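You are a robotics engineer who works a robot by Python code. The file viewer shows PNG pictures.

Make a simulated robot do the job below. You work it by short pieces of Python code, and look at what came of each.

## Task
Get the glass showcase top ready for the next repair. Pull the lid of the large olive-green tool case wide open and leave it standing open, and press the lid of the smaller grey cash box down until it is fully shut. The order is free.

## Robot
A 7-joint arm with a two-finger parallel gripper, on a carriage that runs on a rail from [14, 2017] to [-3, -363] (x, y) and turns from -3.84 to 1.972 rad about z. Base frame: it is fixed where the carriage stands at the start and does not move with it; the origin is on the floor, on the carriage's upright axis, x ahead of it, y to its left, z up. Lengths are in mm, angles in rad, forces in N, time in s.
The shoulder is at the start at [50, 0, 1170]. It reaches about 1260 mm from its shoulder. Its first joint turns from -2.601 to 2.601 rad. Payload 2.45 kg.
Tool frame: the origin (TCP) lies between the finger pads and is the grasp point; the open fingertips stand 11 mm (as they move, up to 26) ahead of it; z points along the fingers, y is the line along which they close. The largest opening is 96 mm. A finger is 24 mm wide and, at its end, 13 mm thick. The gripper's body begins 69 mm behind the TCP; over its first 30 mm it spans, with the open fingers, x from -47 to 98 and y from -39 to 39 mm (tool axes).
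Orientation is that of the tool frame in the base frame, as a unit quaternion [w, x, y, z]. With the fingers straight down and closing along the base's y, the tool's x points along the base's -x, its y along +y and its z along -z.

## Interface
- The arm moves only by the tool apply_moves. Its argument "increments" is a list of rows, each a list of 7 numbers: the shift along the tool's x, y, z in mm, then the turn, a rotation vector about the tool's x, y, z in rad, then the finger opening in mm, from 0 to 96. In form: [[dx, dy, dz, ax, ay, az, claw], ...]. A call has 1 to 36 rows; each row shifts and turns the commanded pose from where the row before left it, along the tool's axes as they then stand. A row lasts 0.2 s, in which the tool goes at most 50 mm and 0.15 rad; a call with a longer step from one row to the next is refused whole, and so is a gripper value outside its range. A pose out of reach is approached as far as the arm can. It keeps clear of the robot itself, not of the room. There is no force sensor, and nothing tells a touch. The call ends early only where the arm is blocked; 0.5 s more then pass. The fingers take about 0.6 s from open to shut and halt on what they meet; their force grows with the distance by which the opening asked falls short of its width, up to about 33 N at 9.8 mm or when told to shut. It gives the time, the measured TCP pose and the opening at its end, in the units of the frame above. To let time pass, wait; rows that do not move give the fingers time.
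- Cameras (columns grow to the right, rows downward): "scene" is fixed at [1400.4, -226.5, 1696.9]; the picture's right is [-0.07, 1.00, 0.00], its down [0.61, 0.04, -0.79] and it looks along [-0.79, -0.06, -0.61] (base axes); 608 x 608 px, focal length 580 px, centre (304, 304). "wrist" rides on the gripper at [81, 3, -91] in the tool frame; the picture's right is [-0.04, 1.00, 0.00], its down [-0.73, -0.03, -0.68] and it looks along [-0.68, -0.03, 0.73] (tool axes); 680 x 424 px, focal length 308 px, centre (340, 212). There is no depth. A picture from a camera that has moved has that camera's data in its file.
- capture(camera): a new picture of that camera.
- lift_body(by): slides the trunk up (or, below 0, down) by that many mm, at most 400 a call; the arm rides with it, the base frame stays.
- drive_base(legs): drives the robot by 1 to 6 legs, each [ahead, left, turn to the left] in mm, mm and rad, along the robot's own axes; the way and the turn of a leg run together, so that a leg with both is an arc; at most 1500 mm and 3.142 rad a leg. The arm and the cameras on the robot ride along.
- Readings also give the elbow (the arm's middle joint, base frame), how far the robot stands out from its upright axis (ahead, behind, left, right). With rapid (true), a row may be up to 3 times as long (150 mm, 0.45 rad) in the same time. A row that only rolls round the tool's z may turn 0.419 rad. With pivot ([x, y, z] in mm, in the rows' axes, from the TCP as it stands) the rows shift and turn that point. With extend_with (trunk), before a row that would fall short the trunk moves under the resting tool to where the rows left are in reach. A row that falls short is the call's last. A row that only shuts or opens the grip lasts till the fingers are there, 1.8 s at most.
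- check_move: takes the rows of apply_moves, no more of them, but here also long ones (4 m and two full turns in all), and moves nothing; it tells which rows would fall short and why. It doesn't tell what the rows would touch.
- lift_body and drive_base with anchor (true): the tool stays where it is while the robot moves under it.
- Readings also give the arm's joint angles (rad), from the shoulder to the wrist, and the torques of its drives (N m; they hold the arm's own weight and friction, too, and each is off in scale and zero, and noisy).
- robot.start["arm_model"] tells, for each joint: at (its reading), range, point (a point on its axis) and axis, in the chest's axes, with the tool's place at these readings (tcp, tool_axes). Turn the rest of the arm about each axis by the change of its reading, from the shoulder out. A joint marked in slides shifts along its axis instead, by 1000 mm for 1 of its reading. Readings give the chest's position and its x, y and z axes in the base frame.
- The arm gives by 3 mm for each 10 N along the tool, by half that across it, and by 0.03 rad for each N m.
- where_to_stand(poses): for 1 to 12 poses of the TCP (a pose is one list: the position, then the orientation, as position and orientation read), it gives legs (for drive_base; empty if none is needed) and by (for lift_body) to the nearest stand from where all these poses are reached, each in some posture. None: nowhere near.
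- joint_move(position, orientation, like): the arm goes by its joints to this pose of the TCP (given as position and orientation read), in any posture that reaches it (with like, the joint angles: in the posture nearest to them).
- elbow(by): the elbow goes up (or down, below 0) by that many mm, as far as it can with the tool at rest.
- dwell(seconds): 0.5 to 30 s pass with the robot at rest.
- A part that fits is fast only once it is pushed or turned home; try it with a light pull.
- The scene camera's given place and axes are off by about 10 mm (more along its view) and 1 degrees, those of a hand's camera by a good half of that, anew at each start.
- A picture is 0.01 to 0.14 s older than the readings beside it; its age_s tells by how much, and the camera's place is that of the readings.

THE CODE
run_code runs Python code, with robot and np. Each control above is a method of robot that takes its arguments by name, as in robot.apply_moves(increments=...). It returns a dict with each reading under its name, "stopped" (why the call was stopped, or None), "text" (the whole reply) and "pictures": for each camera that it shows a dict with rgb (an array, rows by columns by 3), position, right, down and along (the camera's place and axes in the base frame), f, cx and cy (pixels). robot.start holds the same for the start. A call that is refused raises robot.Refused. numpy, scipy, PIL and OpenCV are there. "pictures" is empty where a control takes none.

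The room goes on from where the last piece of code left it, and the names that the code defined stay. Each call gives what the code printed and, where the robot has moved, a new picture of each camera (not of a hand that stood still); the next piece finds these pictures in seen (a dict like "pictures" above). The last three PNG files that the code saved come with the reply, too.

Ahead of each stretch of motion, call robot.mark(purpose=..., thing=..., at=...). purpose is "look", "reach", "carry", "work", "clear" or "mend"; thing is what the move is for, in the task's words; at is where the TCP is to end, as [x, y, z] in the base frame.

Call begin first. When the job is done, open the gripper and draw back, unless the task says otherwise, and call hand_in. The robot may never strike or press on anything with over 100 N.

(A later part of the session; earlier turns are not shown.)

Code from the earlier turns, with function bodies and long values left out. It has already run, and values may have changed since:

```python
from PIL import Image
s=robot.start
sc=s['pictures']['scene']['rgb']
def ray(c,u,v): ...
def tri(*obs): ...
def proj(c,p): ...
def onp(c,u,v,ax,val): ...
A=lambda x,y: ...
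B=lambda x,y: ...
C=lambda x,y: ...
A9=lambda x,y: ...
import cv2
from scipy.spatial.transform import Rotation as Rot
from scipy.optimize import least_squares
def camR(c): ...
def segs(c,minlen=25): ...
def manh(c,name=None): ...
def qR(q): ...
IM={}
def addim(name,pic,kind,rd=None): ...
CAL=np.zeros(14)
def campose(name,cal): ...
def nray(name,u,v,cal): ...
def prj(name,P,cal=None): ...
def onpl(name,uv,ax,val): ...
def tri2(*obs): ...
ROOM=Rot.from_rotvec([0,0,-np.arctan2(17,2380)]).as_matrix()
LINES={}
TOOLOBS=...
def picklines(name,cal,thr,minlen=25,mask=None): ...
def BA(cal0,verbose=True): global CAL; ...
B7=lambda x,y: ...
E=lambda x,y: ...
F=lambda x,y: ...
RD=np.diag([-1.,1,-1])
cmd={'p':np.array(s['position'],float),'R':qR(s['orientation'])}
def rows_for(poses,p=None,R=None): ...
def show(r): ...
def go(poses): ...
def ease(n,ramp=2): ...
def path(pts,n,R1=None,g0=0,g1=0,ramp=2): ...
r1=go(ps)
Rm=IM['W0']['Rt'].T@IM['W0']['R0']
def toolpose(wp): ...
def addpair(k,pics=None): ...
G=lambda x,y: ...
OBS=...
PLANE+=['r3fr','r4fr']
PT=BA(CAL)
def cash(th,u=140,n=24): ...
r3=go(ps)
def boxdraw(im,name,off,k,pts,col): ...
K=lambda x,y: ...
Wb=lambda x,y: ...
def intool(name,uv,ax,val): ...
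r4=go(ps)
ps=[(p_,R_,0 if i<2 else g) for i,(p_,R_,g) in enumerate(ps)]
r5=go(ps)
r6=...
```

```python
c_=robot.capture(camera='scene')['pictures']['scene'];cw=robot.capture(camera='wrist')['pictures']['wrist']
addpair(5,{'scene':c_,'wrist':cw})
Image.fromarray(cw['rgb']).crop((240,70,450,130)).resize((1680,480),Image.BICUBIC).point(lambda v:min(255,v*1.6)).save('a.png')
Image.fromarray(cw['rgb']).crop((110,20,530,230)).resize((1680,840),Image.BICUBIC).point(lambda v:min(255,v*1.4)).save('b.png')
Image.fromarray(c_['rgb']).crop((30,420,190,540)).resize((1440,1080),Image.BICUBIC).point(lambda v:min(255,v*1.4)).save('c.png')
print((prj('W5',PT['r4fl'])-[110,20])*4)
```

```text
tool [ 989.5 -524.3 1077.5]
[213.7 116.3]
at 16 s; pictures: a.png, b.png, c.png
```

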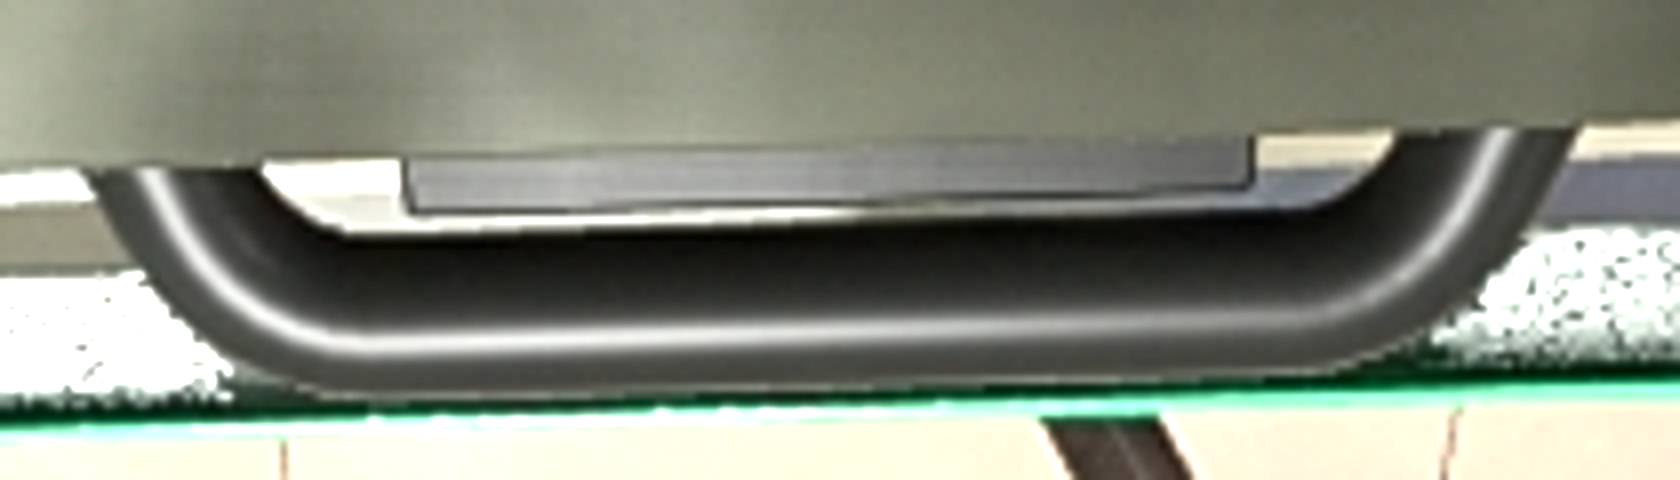

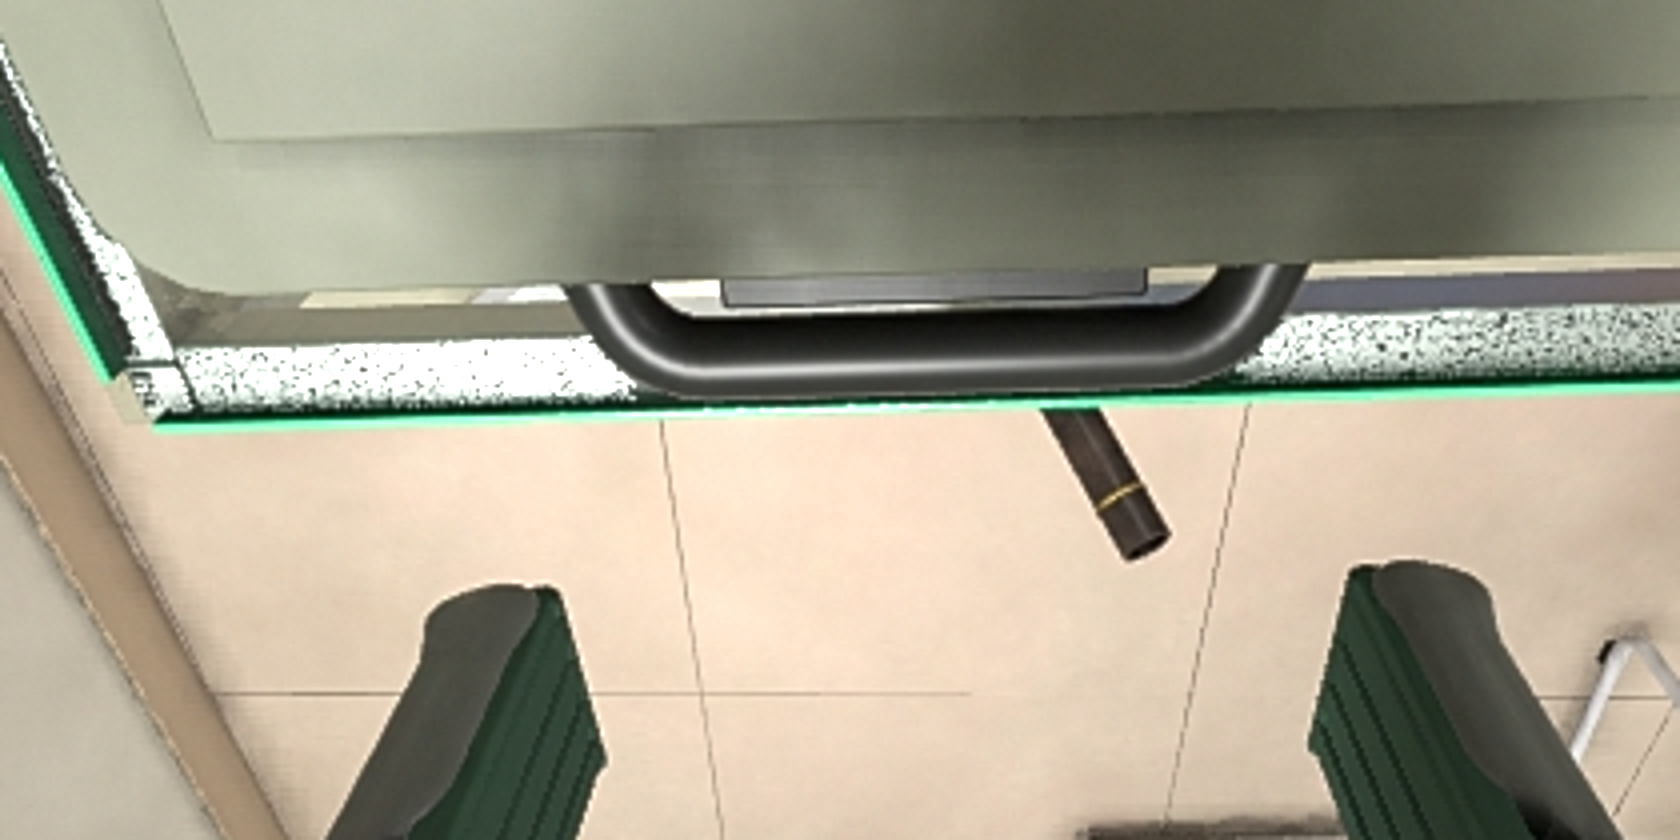

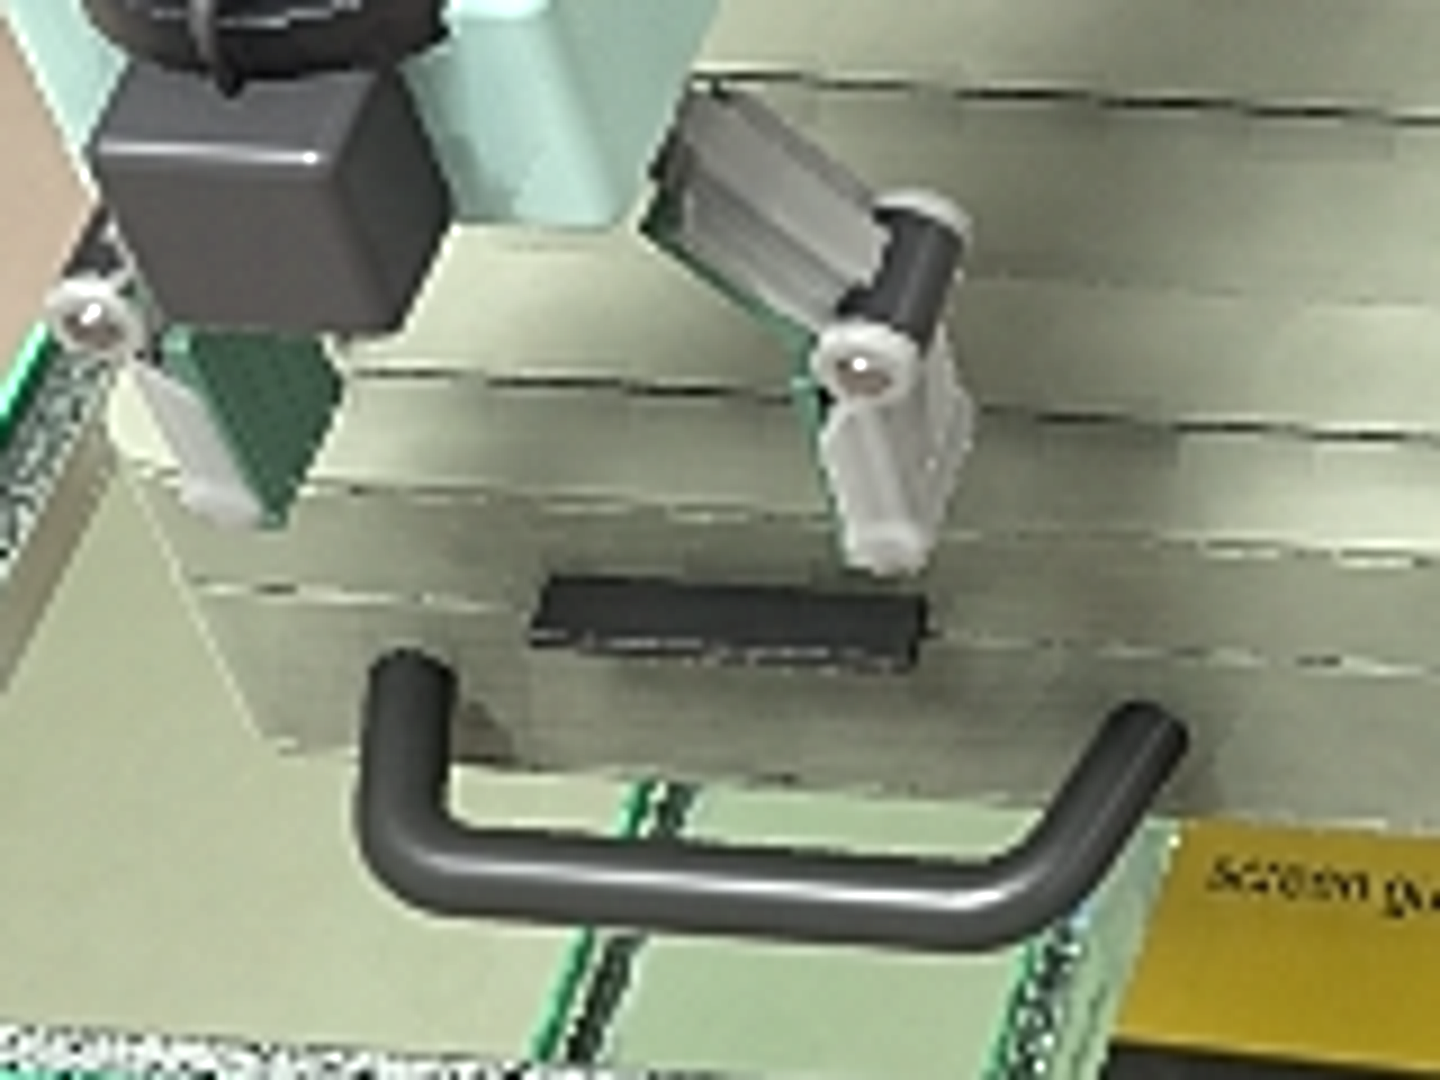

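```python
RDG={'0':s,'1':r1,'2':r3,'4':r4,'5':r6}
for k,r in RDG.items():
    Rt=qR(r['orientation']);im=IM['W'+k];print(k,Rt.T@(im['p0']-r['position']),np.round(np.degrees(Rot.from_matrix(Rt.T@im['R0']@Rm.T).as_rotvec()),2).tolist())
pmn=np.array([81.,3,-91])
Wa=lambda x,y:np.array((240+x/8,70+y/8));Wc=lambda x,y:np.array((110+x/4,20+y/4));Sc=lambda x,y:np.array((30+x/9,420+y/9))
OBS2=list(OBS)+[('r4fl','W5',Wc(213,138),0.7),('tabL','W5',Wa(409,214),0.7),('tabR','W5',Wa(1254,186),0.7),('tabL','S0',Sc(531,633),0.7),('tabR','S0',Sc(917,654),0.7)]
TO=[(n[0],n[1],sg,uv,g,0) for n,sg,uv,g in TOOLOBS]
TO+=[('W','5',(1,-1),Wc(558,590),80.6,1),('W','5',(-1,-1),Wc(607,762),80.6,1),('W','5',(1,1),Wc(1351,568),80.6,1),('W','5',(-1,1),Wc(1310,745),80.6,1),
 ('S','5',(-1,-1),Sc(283,527),80.6,1),('S','5',(1,-1),Sc(343,380),80.6,1),('S','5',(-1,1),Sc(848,570),80.6,1),
 ('W','1',(1,0),Wb(742,462),0,2),('S','1',(-1,0),(350+34,240+86),0,2),('S','2',(-1,0),K(851,455),0,2),('S','4',(-1,0),K(668,397),0,2)]
picklines('W5',CAL,0.012,mask=lambda L:(L[:,1]<150)&(L[:,3]<150)|(np.abs(L[:,0]-350)>220))
keys=['0','1','2','4','5']
T0={k:(0.5*(np.array(RDG[k]['position'])+IM['W'+k]['p0']-(IM['W'+k]['R0']@Rm.T)@pmn),IM['W'+k]['R0']@Rm.T) for k in keys}
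names=sorted({o[0] for o in OBS2});idx={n:i for i,n in enumerate(names)}
PT['tabL']=np.array([975,-551,1000.]);PT['tabR']=np.array([975,-492,1000.])
def unpack(x):
    cal=x[:12];hw=x[12];tz=x[13:16];D=x[16:16+6*len(keys)].reshape(-1,6);P=x[16+6*len(keys):].reshape(-1,3)
    T={k:(T0[k][0]+D[i,:3],Rot.from_rotvec(D[i,3:]).as_matrix()@T0[k][1]) for i,k in enumerate(keys)}
    cams={'S':(Rot.from_rotvec(cal[:3]).as_matrix()@IM['S0']['R0'],IM['S0']['p0']+cal[3:6],580.,304,304)}
    Rc=Rm@Rot.from_rotvec(cal[6:9]).as_matrix();pc=pmn+cal[9:12]
    for k in keys: cams['W'+k]=(T[k][1]@Rc,T[k][0]+T[k][1]@pc,307.6,340,212)
    return cal,hw,tz,D,P,T,cams,Rc,pc
def pj(cam,P):
    R,p,f,cx,cy=cam;d=(np.asarray(P,float)-p)@R;return d[...,:2]/d[...,2:3]*f+[cx,cy]
def ry(cam,u,v):
    R,p,f,cx,cy=cam;u=np.asarray(u,float);return np.stack([(u-cx)/f,(v-cy)/f,np.ones_like(u)],-1)@R.T
def op(cam,uv,ax,val):
    d=ry(cam,uv[0],uv[1]);return cam[1]+d*(val-cam[1][ax])/d[ax]
def res2(x,rep=False):
    cal,hw,tz,D,P,T,cams,_,_=unpack(x);cn=lambda n:cams['S' if n[0]=='S' else n]
    r=list(cal[:3]/.02)+list(cal[3:6]/10)+list(cal[6:9]/.01)+list(cal[9:12]/5)+[(hw-11.7)/.7,(tz[0]-11)/.5,(tz[1]-17)/3,(tz[2]-25.7)/.5]+list((D/[1,1,1,.003,.003,.003]).ravel())
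    for n,im,uv,sg in OBS2:
        e=pj(cn(im),P[idx[n]])-uv;r+=list(e/sg*2)
        if rep and np.abs(e).max()>0.6: print(n,im,e)
    for c,k,(sx,sy),uv,g,j in TO:
        e=pj(cn(c+k),T[k][0]+T[k][1]@[sx*hw,sy*g/2,tz[j]])-uv;r+=list(e/(0.7 if c=='S' else 1.0))
        if rep: print(c,k,sx,sy,e)
    z=np.array([P[idx[n],2] for n in PLANE]);r+=list((z-z.mean())/0.3)+[(P[idx['tabL'],2]-P[idx['tabR'],2])/0.3]
    for im,(L,ln,ax) in LINES.items():
        n=np.cross(ry(cn(im),L[:,0],L[:,1]),ry(cn(im),L[:,2],L[:,3]));n/=np.linalg.norm(n,axis=1)[:,None]
        r+=list((n@ROOM)[np.arange(len(n)),ax]*np.minimum(ln,120)/0.4)
    return np.array(r)
x0=np.r_[CAL[:6],CAL[7:10],0,0,0,11.7,11,17,25.7,np.zeros(6*len(keys)),np.array([PT[n] for n in names]).ravel()]
sol=least_squares(res2,x0,loss='soft_l1',x_scale='jac');res2(sol.x,True)
cal,hw,tz,D,P,T,cams,Rc,pc=unpack(sol.x);PT2={n:P[i] for n,i in idx.items()}
print('cal',np.degrees(cal[:3]),cal[3:6],np.degrees(cal[6:9]),pc,hw,tz)
for k in keys: print(k,T[k][0],'reading',RDG[k]['position'],np.degrees(Rot.from_matrix(T[k][1]@RD.T).as_rotvec()))
for n in ('tabL','tabR','r4fl','r4fr','r1fl'): print(n,PT2[n])
zl=PT2['r4fl'][2]
for z in (zl,zl-1.5,zl-3):
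    print(z,'front edge W5',op(cams['W5'],Wa(400,160),2,z),op(cams['W5'],Wa(1260,135),2,z),'S',op(cams['S'],Sc(700,512),2,z),'back edge W0',op(cams['W0'],C(600,226),2,z),'S',op(cams['S'],A(600,118),2,z))
```

```text
0 [ 83.1   1.7 -92.6] [0.0, 0.0, 0.0]
1 [ 82.4   1.8 -89.5] [0.12, -0.05, 0.07]
2 [ 81.2   3.8 -91.3] [0.13, -0.16, 0.12]
4 [ 81.4   2.3 -90.6] [0.17, -0.04, -0.15]
5 [ 79.9   2.2 -90.6] [0.31, -0.1, -0.08]
lidRimR S0 [-0.7  0.6]
tabR S0 [-0.9  0.2]
S 0 -1 -1 [ 0.1 -0.3]
S 0 1 -1 [-0.2 -0.2]
S 0 -1 1 [-0.6  0.5]
W 0 1 -1 [0.4 0.1]
W 0 -1 -1 [0.4 0.5]
W 0 1 1 [-0.5 -0.4]
W 0 -1 1 [-0.4  0.1]
W 5 1 -1 [0.1 0.2]
W 5 -1 -1 [-0.2 -0. ]
W 5 1 1 [0.1 0.1]
W 5 -1 1 [-0.3 -0.2]
S 5 -1 -1 [ 0.3 -0.1]
S 5 1 -1 [0.9 0.4]
S 5 -1 1 [-0.3 -1. ]
W 1 1 0 [ 0.3 -0.3]
S 1 -1 0 [-0.4 -0.7]
S 2 -1 0 [0.2 0. ]
S 4 -1 0 [0.2 0.2]
cal [-0.  -1.8 -0. ] [4.6 1.2 1.8] [ 0.   0.2 -0.4] [ 82.7  -0.9 -87.6] 11.870854406075784 [10.9 17.3 25.7]
0 [ 637.1 -655.5 1292.9] reading [637.8, -654.5, 1292.2] [-0.2  0.  -0. ]
1 [ 869.6 -168.6 1267.6] reading [870.2, -168.0, 1268.4] [-0.3 -0.1 -0.1]
2 [ 881.7  -35.  1158.9] reading [881.8, -34.9, 1158.6] [-0.1 -0.2 -0.2]
4 [ 764.6  -34.7 1045.1] reading [765.0, -34.1, 1045.1] [-0.1 -0.3 -0.1]
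5 [ 986.5 -523.9 1079.2] reading [986.1, -524.4, 1079.3] [ 0.1 -0.  -0.2]
tabL [ 972.2 -554.2  996.6]
tabR [ 972.3 -495.3  996.6]
r4fl [ 942.2 -604.4 1018.9]
r4fr [ 944.9 -246.1 1018.8]
r1fl [ 712.7 -602.6 1018.8]
1018.8549077243425 front edge W5 [ 959.9 -550.4 1018.9] [ 960.4 -499.1 1018.9] S [ 964.1 -525.6 1018.9] back edge W0 [ 661.2 -540.6 1018.9] S [ 665.1 -551.2 1018.9]
1017.3549077243425 front edge W5 [ 960.5 -550.7 1017.4] [ 961.  -498.8 1017.4] S [ 963.1 -526.3 1017.4] back edge W0 [ 661.7 -540.1 1017.4] S [ 663.5 -552.  1017.4]
1015.8549077243425 front edge W5 [ 961.1 -550.9 1015.9] [ 961.5 -498.6 1015.9] S [ 962.2 -527.  1015.9] back edge W0 [ 662.1 -539.7 1015.9] S [ 661.8 -552.7 1015.9]
at 16 s; pictures: none, as the robot has not moved
```

```python
Tt,Rt=T['5']
def kres(x):
    w,y,z=x
    return np.r_[pj(cams['S'],Tt+Rt@[-w,y,z])-Sc(865,365),pj(cams['W5'],Tt+Rt@[w,y,z])-[533,253],pj(cams['S'],Tt+Rt@[-w,-y,z])-Sc(92,318),pj(cams['W5'],Tt+Rt@[w,-y,z])-[174,253]]
k_=least_squares(kres,[17,55,-25]);print('knuckle',k_.x,k_.fun)
lk=least_squares(lambda x:[x[0]+np.sqrt(x[1]**2-(g/2-x[2])**2)-t for g,t in ((95.8,10.9),(80.6,17.3),(0,25.7))],[-30,56,8]).x
tipat=lambda g:lk[0]+np.sqrt(lk[1]**2-(g/2-lk[2])**2);print(lk,tipat(58))
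xf=961.7
for k,a in {'seam':(1100,378),'seamL':(300,323),'bottom':(900,520),'tab_bl':(552,305),'tab_br':(925,326),'tab_root_low':(938,362),'handle_l':(412,405),'handle_r':(1148,458)}.items(): print(k,op(cams['S'],A9(*a),0,xf))
C12=lambda x,y:np.array((355+x/12,10+y/12))
print('back seam',op(cams['W0'],C12(500,472),0,662))
for z in (986,988,990): print('barrel',op(cams['W0'],C12(935,348),2,z),op(cams['W0'],C12(935,398),2,z),op(cams['W0'],C12(935,448),2,z),'R',op(cams['W0'],C(1337,150),2,z))
RY=Rot.from_rotvec([0,0,-0.0075]).as_matrix();AX=RY@[0,1,0]
RG=RY@RD
HT=np.array([657.3,-522.4,988.]);PG=np.array([974.6,-524.8,1008.])
def arc(th,P0=None,R0=None):
    P0=PG if P0 is None else P0;R0=RG if R0 is None else R0
    Q=Rot.from_rotvec(-AX*np.radians(th)).as_matrix();return HT+Q@(P0-HT),Q@R0
cmd['p']=0.5*(T['5'][0]+np.array([989.2,-523,1078]));cmd['R']=RD.copy()
test=[(PG,RG,0)]+[(*arc(t),0) for t in range(5,126,5)]
print(robot.check_move(increments=rows_for(test))['text'])
```

```text
knuckle [ 12.1  53.  -29.2] [ 0.3  0.4 -0.1 -3.8  1.2  0.4 -0.1  4.1]
[-26.1  52.8  10.2] 23.24848436433504
seam [ 961.7 -470.7  985. ]
seamL [ 961.7 -597.4  986.4]
bottom [ 961.7 -511.   940.5]
tab_bl [ 961.7 -554.9  995.7]
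tab_br [ 961.7 -496.1  996.3]
tab_root_low [ 961.7 -495.9  986.6]
handle_l [ 961.7 -585.   965.1]
handle_r [ 961.7 -466.7  963.3]
back seam [ 662.  -593.6  982.3]
barrel [ 651.5 -553.6  986. ] [ 655.9 -552.9  986. ] [ 660.3 -552.1  986. ] R [ 657.6 -324.   986. ]
barrel [ 651.  -554.1  988. ] [ 655.3 -553.4  988. ] [ 659.7 -552.6  988. ] R [ 657.1 -325.7  988. ]
barrel [ 650.5 -554.6  990. ] [ 654.8 -553.9  990. ] [ 659.2 -553.2  990. ] R [ 656.6 -327.3  990. ]
every row is in reach
at 16 s; pictures: scene, wrist
```

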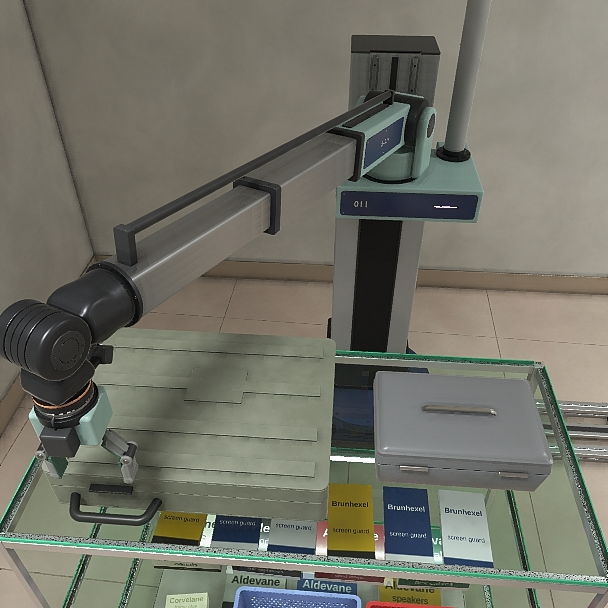

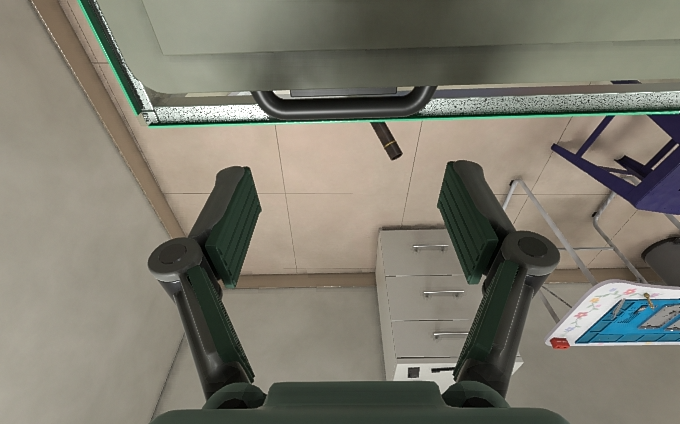

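```python
HT=np.array([656.5,-522.4,985.8]);PG=np.array([975.0,-524.8,1007.5])
robot.mark(purpose='reach',thing='lid of the olive-green tool case',at=PG.tolist())
ps=path([(981.5,-524.5,1042),(978,-524.8,1019),PG],7,RG,80,76,ramp=3)
for p_,_,g in ps: print(p_,round(g))
r7=go(ps)
```

```text
[ 987.  -523.6 1074.2] 80
[ 985.3 -523.9 1065.3] 79
[ 983.  -524.3 1051.9] 78
[ 980.5 -524.6 1034. ] 78
[ 978.3 -524.8 1020.6] 77
[ 976.2 -524.8 1011.9] 76
[ 975.  -524.8 1007.5] 76
stopped None
time 17.6
position [973.0, -525.4, 1007.9]
orientation [0.001, 0.005, 1.0, 0.003]
finger_gap 76.0
joint angles [0.422, 1.625, 0.278, 0.278, 0.003, -1.627, -0.414]
joint torques [0.85, 35.94, 2.07, 1.49, 0.02, -0.04, -0.35]
robot x, y, heading [-2.3, -107.5, -0.001]
chest position [-0.3, -107.2, 1170.3]
cmd [ 975.  -524.8 1007.5] err [-2.  -0.6  0.4] roterr deg [ 0.3 -0.1 -0.1]
at 18 s; pictures: scene, wrist
```

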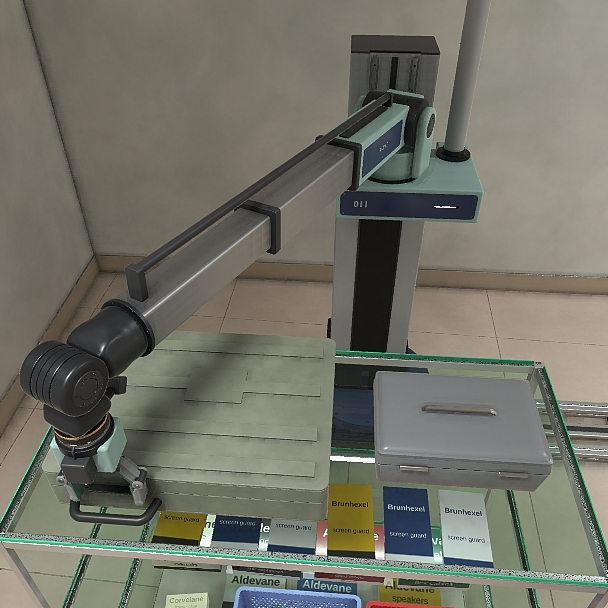

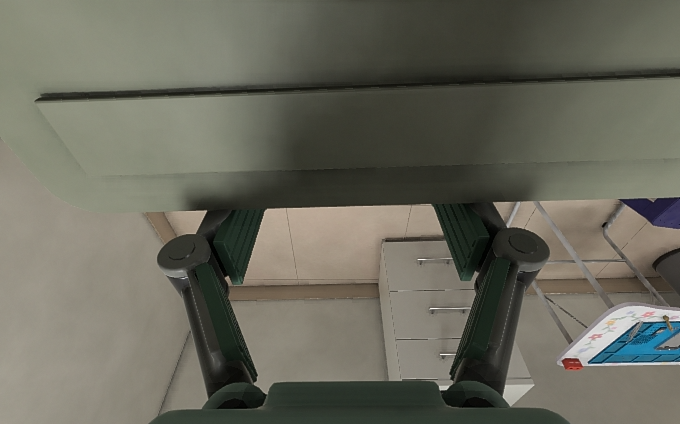

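```python
c_=robot.capture(camera='scene')['pictures']['scene'];cw=robot.capture(camera='wrist')['pictures']['wrist']
def wcam(wp):
    Rt=camR(wp)@Rm.T;pt=np.array(wp['position'])-Rt@pmn
    return (Rt@Rc,pt+Rt@pc,307.6,340,212),pt,Rt
cm,pt,Rt=wcam(cw);print(pt)
print('front edge',op(cm,(350,206.5),2,1015.5),op(cm,(150,211.5),2,1015.5),'rib back-left',op(cm,(36,101),2,1018.8),'rib front-left',op(cm,(87,176),2,1018.8))
Image.fromarray(c_['rgb']).crop((40,440,180,540)).resize((1400,1000),Image.BICUBIC).point(lambda v:min(255,v*1.6)).save('a.png')
def shift(a,b,box):
    x0,y0,x1,y1=box;f=lambda im:cv2.cvtColor(im[y0:y1,x0:x1],cv2.COLOR_RGB2GRAY).astype(np.float32)
    M=np.eye(2,3,dtype=np.float32);cc,M=cv2.findTransformECC(f(a),f(b),M,cv2.MOTION_TRANSLATION,(3,100,1e-5),None,1);return np.round(M[:,2],2).tolist(),round(cc,3)
print('case shift px',shift(sc,c_['rgb'],(280,440,332,520)))
```

```text
[ 972.2 -525.6 1007.5]
front edge [ 960.4 -525.3 1015.5] [ 959.6 -595.6 1015.5] rib back-left [ 918.2 -603.9 1018.8] rib front-left [ 941.5 -605.  1018.8]
case shift px ([0.009999999776482582, -0.0], 0.991)
at 18 s; pictures: a.png
```

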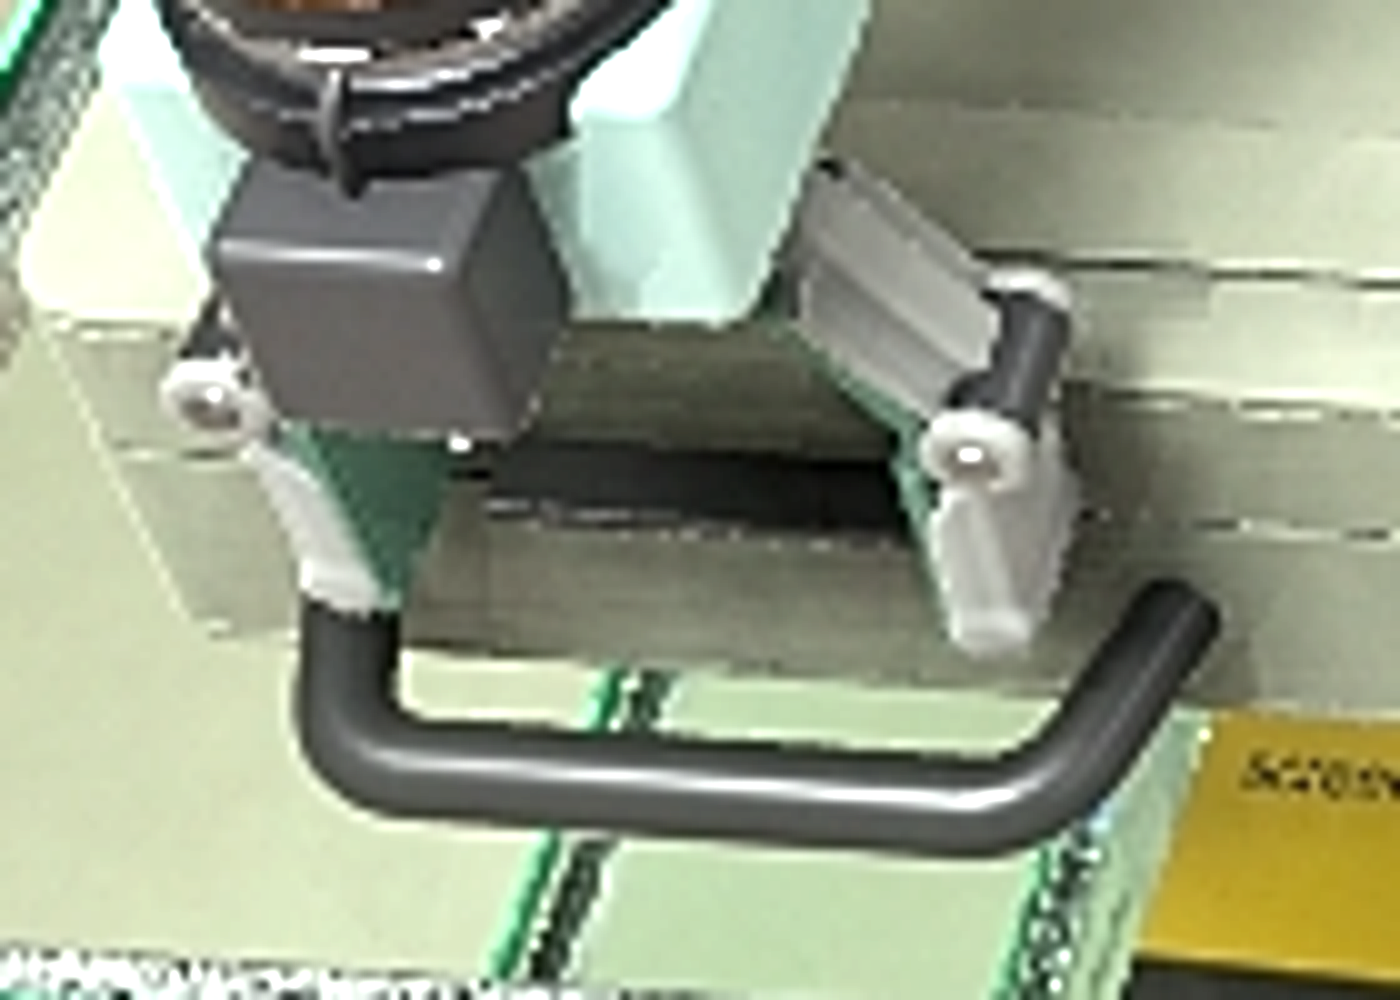

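```python
robot.mark(purpose='work',thing='lid of the olive-green tool case',at=PG.tolist())
r8=go([(PG,RG,44)])
c_=robot.capture(camera='scene')['pictures']['scene']
Image.fromarray(c_['rgb']).crop((40,440,180,540)).resize((1400,1000),Image.BICUBIC).point(lambda v:min(255,v*1.6)).save('a.png')
print('case shift px',shift(sc,c_['rgb'],(280,440,332,520)))
```

```text
stopped None
time 18.4
position [973.7, -526.1, 1008.8]
orientation [0.001, 0.005, 1.0, 0.003]
finger_gap 59.5
joint angles [0.422, 1.625, 0.278, 0.278, 0.003, -1.627, -0.414]
joint torques [0.56, 33.88, 2.08, 1.76, -0.05, 0.02, -0.45]
robot x, y, heading [-2.3, -107.5, -0.001]
chest position [-0.4, -107.1, 1170.3]
cmd [ 975.  -524.8 1007.5] err [-1.3 -1.3  1.3] roterr deg [ 0.3 -0.1 -0.1]
case shift px ([-0.11999999731779099, 0.0], 0.978)
at 18 s; pictures: scene, wrist, a.png
```

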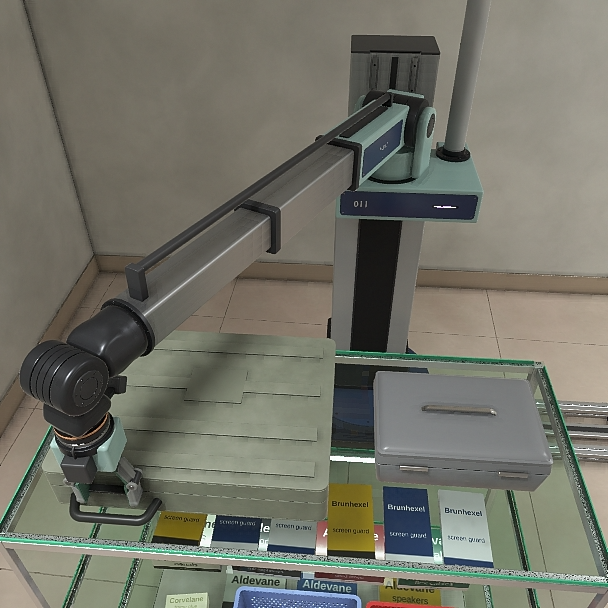

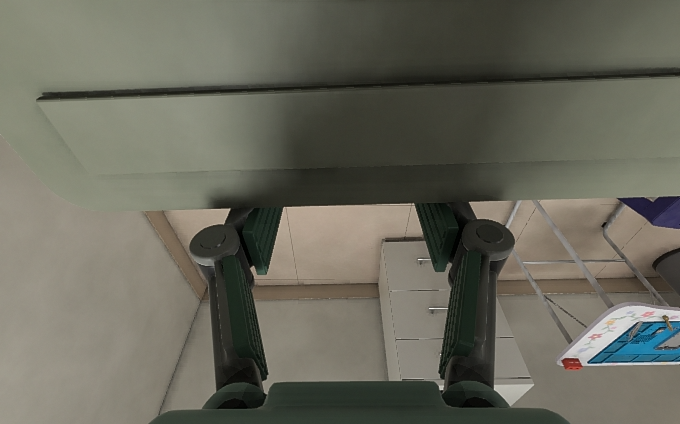

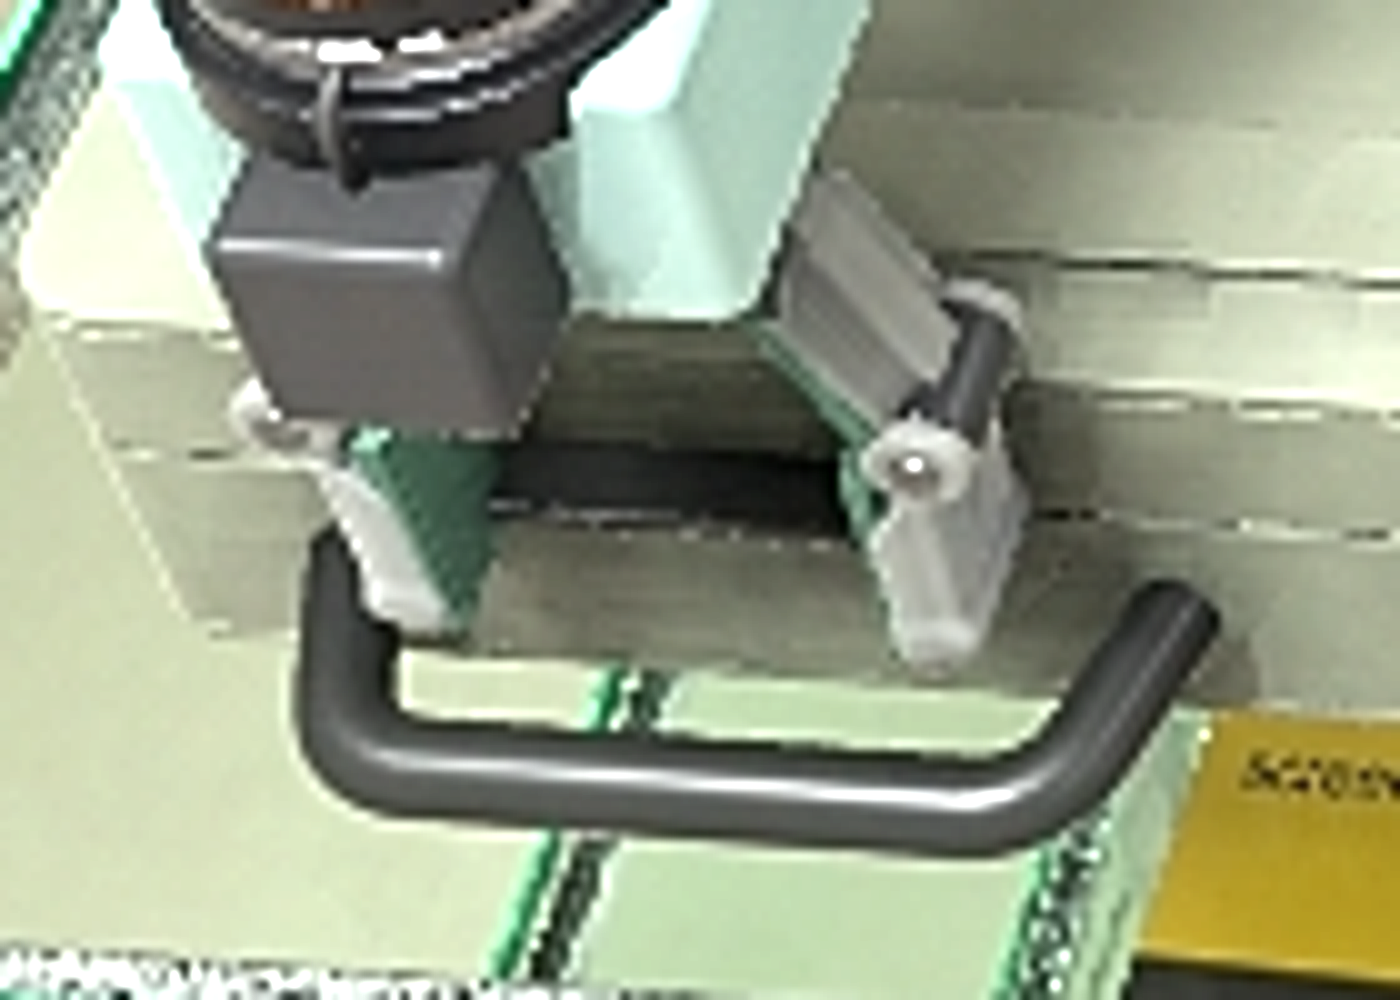

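```python
HT=np.array([658.5,-521.6,985.8])
Wref=seen['wrist']['rgb'].copy()
robot.mark(purpose='work',thing='lid of the olive-green tool case',at=arc(100)[0].tolist())
r9=go([(*arc(t),44) for t in (0.8,2.2,4.2,7,10.5,14.5,18,20.5,22)])
c_=robot.capture(camera='scene')['pictures']['scene'];cw=robot.capture(camera='wrist')['pictures']['wrist']
print('case shift px',shift(sc,c_['rgb'],(62,505,168,530)),'lid in hand px',shift(Wref,cw['rgb'],(20,80,140,190)))
```

```text
stopped None
time 20.8
position [942.7, -525.3, 1123.6]
orientation [0.191, 0.004, 0.982, 0.002]
finger_gap 59.5
joint angles [0.473, 1.74, 0.234, 0.234, 0.176, -1.396, -0.466]
joint torques [-0.87, 33.29, 4.26, 2.41, 0.47, 0.18, -0.38]
robot x, y, heading [-0.2, -111.2, -0.001]
chest position [-0.6, -107.3, 1170.4]
cmd [ 943.8 -524.6 1124.5] err [-1.1 -0.7 -0.9] roterr deg [ 0.3 -0.   0. ]
case shift px ([-0.23999999463558197, 0.38999998569488525], 0.919) lid in hand px ([0.27000001072883606, 0.07999999821186066], 0.869)
at 21 s; pictures: scene, wrist
```

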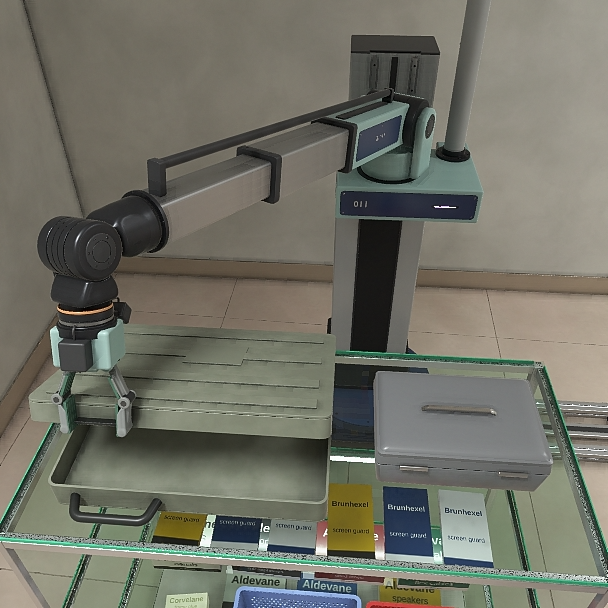

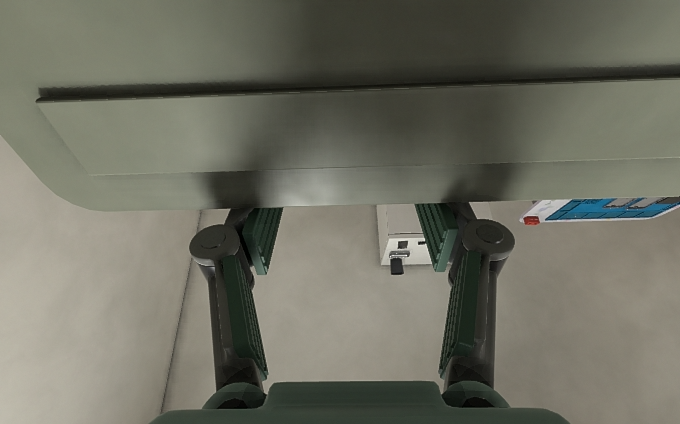

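```python
r10=go([(*arc(22+(97-22)*e),44) for e in ease(18,4)])
c_=robot.capture(camera='scene')['pictures']['scene'];cw=robot.capture(camera='wrist')['pictures']['wrist']
print('case shift px',shift(sc,c_['rgb'],(62,505,168,530)),'lid in hand px',shift(Wref,cw['rgb'],(20,80,140,190)))
```

```text
stopped None
time 24.9
position [596.8, -523.1, 1298.2]
orientation [0.75, 0.001, 0.662, -0.001]
finger_gap 59.5
joint angles [0.892, 1.759, 0.04, 0.04, 1.576, -0.881, -1.428]
joint torques [0.85, 17.95, 7.24, 6.25, 0.95, 0.71, -0.44]
robot x, y, heading [-0.2, -111.2, -0.001]
chest position [-1.0, -107.0, 1170.4]
cmd [ 598.4 -522.  1297.3] err [-1.6 -1.1  0.9] roterr deg [ 0.  -0.1  0.3]
Traceback (most recent call last):
  File "code27", line 4, in <module>
    print('case shift px',shift(sc,c_['rgb'],(62,505,168,530)),'lid in hand px',shift(Wref,cw['rgb'],(20,80,140,190)))
                                                                                ~~~~~^^^^^^^^^^^^^^^^^^^^^^^^^^^^^^^^
  File "code24", line 11, in shift
    M=np.eye(2,3,dtype=np.float32);cc,M=cv2.findTransformECC(f(a),f(b),M,cv2.MOTION_TRANSLATION,(3,100,1e-5),None,1);return np.round(M[:,2],2).tolist(),round(cc,3)
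                                        ~~~~~~~~~~~~~~~~~~~~^^^^^^^^^^^^^^^^^^^^^^^^^^^^^^^^^^^^^^^^^^^^^^^^^^^^^^^^
cv2.error: OpenCV(4.12.0) /io/opencv/modules/video/src/ecc.cpp:589: error: (-7:Iterations do not converge) The algorithm stopped before its convergence. The correlation is going to be minimized. Images may be uncorrelated or non-overlapped in function 'findTransformECC'
at 25 s; pictures: scene, wrist
```

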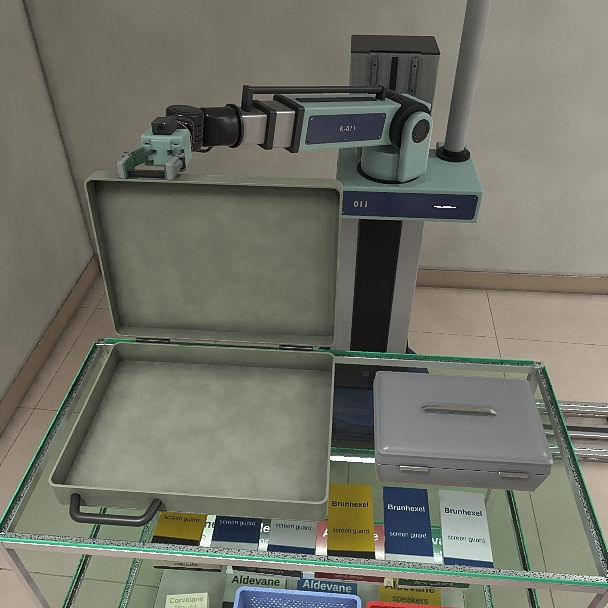

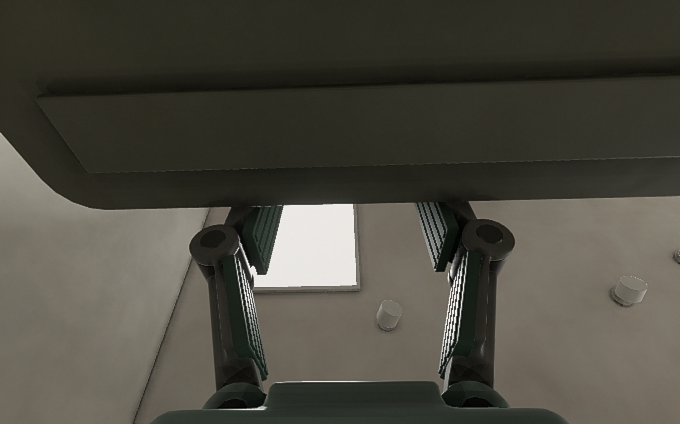

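```python
print('handle shift px',shift(sc,c_['rgb'],(62,505,168,530)),'right bottom',shift(sc,c_['rgb'],(270,506,330,525)))
Image.fromarray(c_['rgb']).crop((70,100,360,380)).resize((1160,1120),Image.BICUBIC).point(lambda v:min(255,v*1.3)).save('a.png')
Image.fromarray(np.vstack([sc[470:535,35:340],c_['rgb'][470:535,35:340]])).resize((1525,650),Image.BICUBIC).save('b.png')
for t in (97,100,105,110,115,120):
    p_,R_=arc(t);print(t,p_,np.linalg.norm(p_-217*R_[:,2]-[49.5,-107,1170]))
```

```text
handle shift px ([-0.1599999964237213, 0.7400000095367432], 0.96) right bottom ([-0.11999999731779099, 0.07000000029802322], 0.89)
97 [ 598.4 -522.  1297.3] 540.617664779554
100 [ 582.2 -521.9 1293.7] 529.0760165603572
105 [ 555.6 -521.7 1285.9] 511.98530850980694
110 [ 529.9 -521.5 1275.8] 497.9275304174402
115 [ 505.1 -521.3 1263.5] 487.27619302481213
120 [ 481.4 -521.1 1249.1] 480.3411371412442
at 25 s; pictures: a.png, b.png
```

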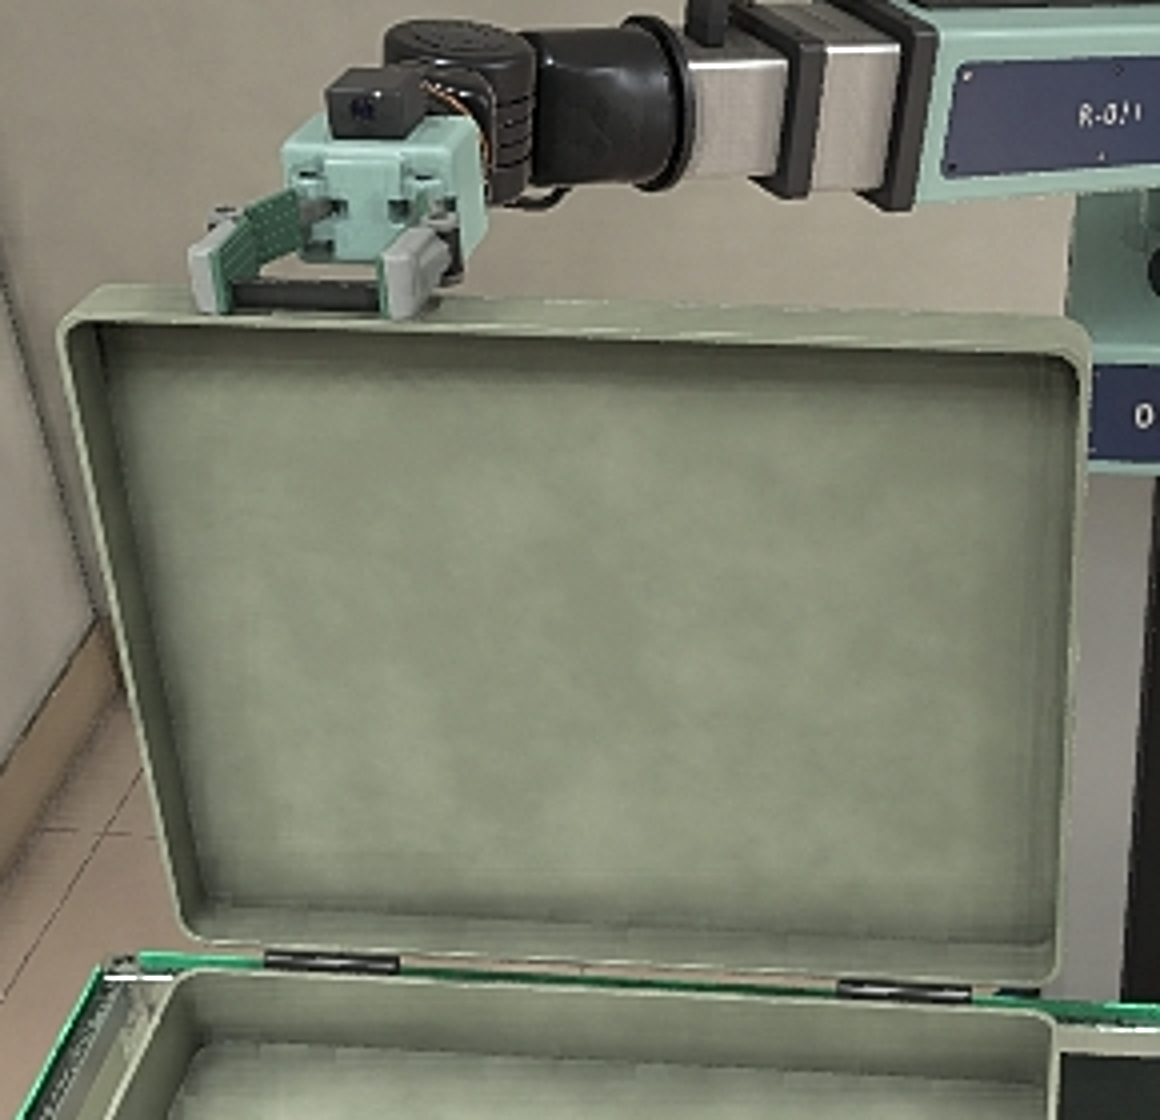

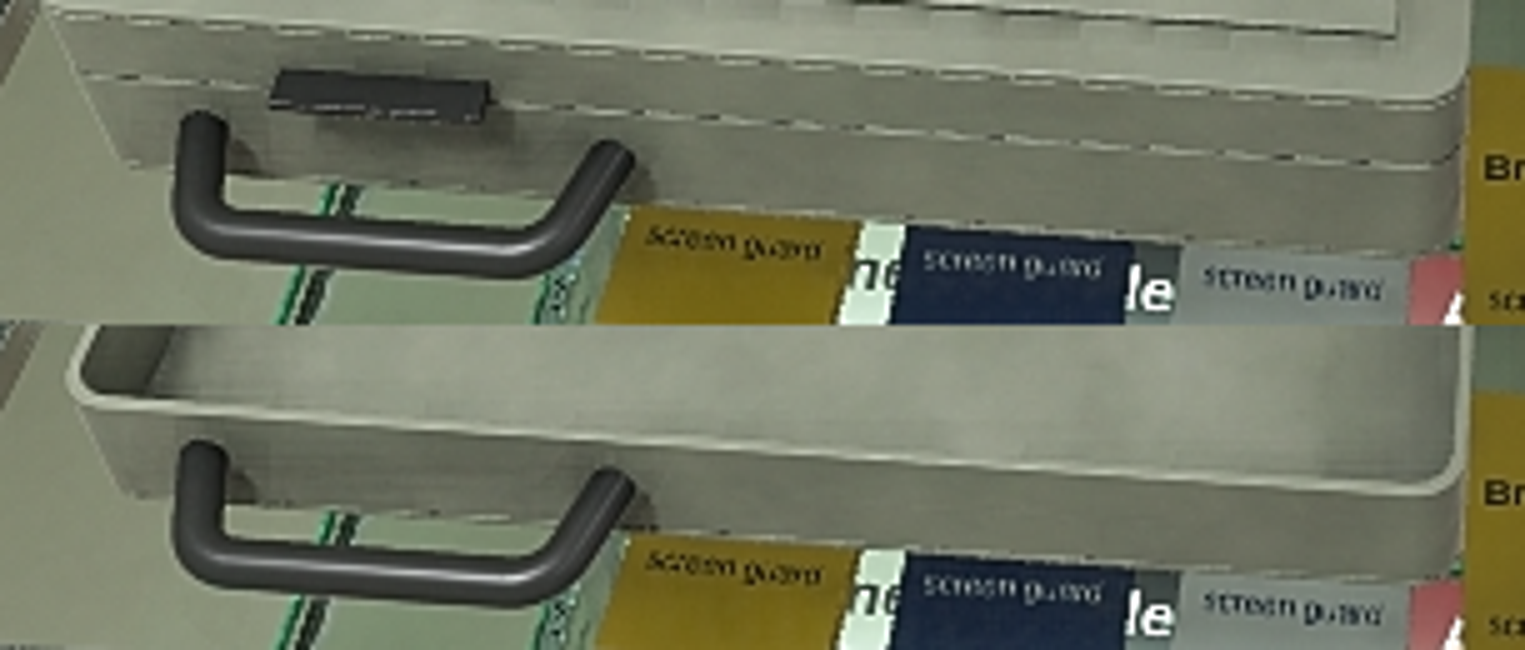

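```python
S97=c_['rgb'].copy();W97=cw['rgb'].copy()
r11=go([(*arc(t),44) for t in (98,99.5,101,102)])
c_=robot.capture(camera='scene')['pictures']['scene'];cw=robot.capture(camera='wrist')['pictures']['wrist']
print('handle shift px',shift(S97,c_['rgb'],(62,505,168,530)),'right front',shift(S97,c_['rgb'],(290,480,332,512)),'hinge',shift(S97,c_['rgb'],(130,335,176,350)))
print('lid in hand',shift(W97,cw['rgb'],(20,130,140,230)))
```

```text
stopped None
time 26.3
position [571.6, -523.3, 1292.9]
orientation [0.778, 0.001, 0.629, -0.001]
finger_gap 59.5
joint angles [0.925, 1.719, 0.031, 0.031, 1.723, -0.909, -1.545]
joint torques [2.42, 15.05, 5.26, 3.56, 0.46, 0.6, -0.48]
robot x, y, heading [-0.2, -111.2, -0.001]
chest position [-1.0, -106.8, 1170.5]
cmd [ 571.5 -521.8 1290.9] err [ 0.1 -1.5  2. ] roterr deg [ 0.  -0.1  0.3]
handle shift px ([-0.6600000262260437, -3.559999942779541], 0.879) right front ([15.59000015258789, 7.119999885559082], 0.198) hinge ([0.10999999940395355, 0.019999999552965164], 0.704)
lid in hand ([-0.15000000596046448, 0.23999999463558197], 0.992)
at 26 s; pictures: scene, wrist
```

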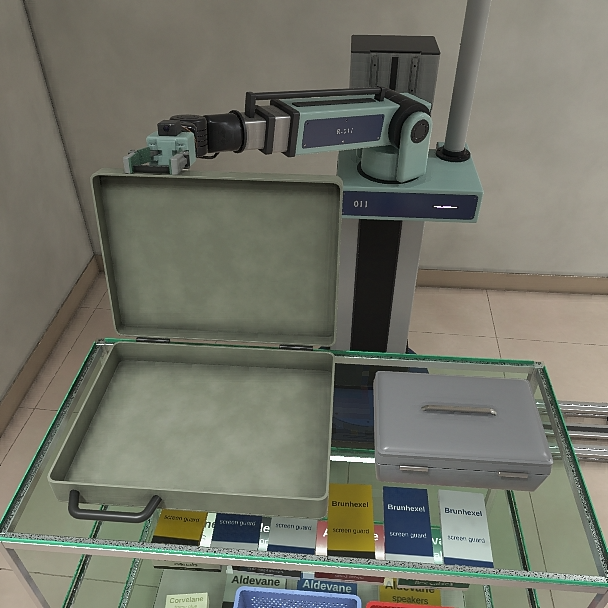

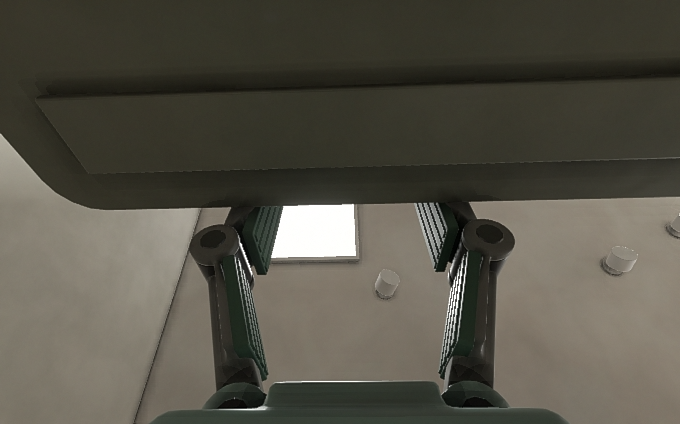

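```python
hp=np.array([997,-525,964.]);piv=np.array([662,-525,935.])
for a in (1,1.5,2): print(a,pj(cams['S'],piv+Rot.from_rotvec([0,-np.radians(a),0]).apply(hp-piv))-pj(cams['S'],hp))
robot.mark(purpose='work',thing='lid of the olive-green tool case',at=arc(99.8)[0].tolist())
r12=go([(*arc(t),44) for t in (101.2,100.3,99.8)])
c_=robot.capture(camera='scene')['pictures']['scene'];cw=robot.capture(camera='wrist')['pictures']['wrist']
print('handle shift px',shift(S97,c_['rgb'],(62,505,168,530)))
Image.fromarray(np.vstack([S97[470:535,35:340],c_['rgb'][470:535,35:340]])).resize((1525,650),Image.BICUBIC).save('b.png')
```

```text
1 [-0.8 -2.7]
1.5 [-1.2 -4. ]
2 [-1.6 -5.4]
stopped None
time 27.2
position [582.0, -522.7, 1294.9]
orientation [0.766, 0.002, 0.642, -0.001]
finger_gap 59.5
joint angles [0.909, 1.737, 0.035, 0.035, 1.663, -0.894, -1.497]
joint torques [0.02, 18.34, 7.62, 5.55, 0.82, 0.47, -0.44]
robot x, y, heading [-0.2, -111.2, -0.001]
chest position [-1.0, -107.1, 1170.4]
cmd [ 583.2 -521.9 1294. ] err [-1.2 -0.8  0.9] roterr deg [ 0.1 -0.3  0.2]
handle shift px ([0.009999999776482582, -0.009999999776482582], 0.996)
at 27 s; pictures: scene, wrist, b.png
```

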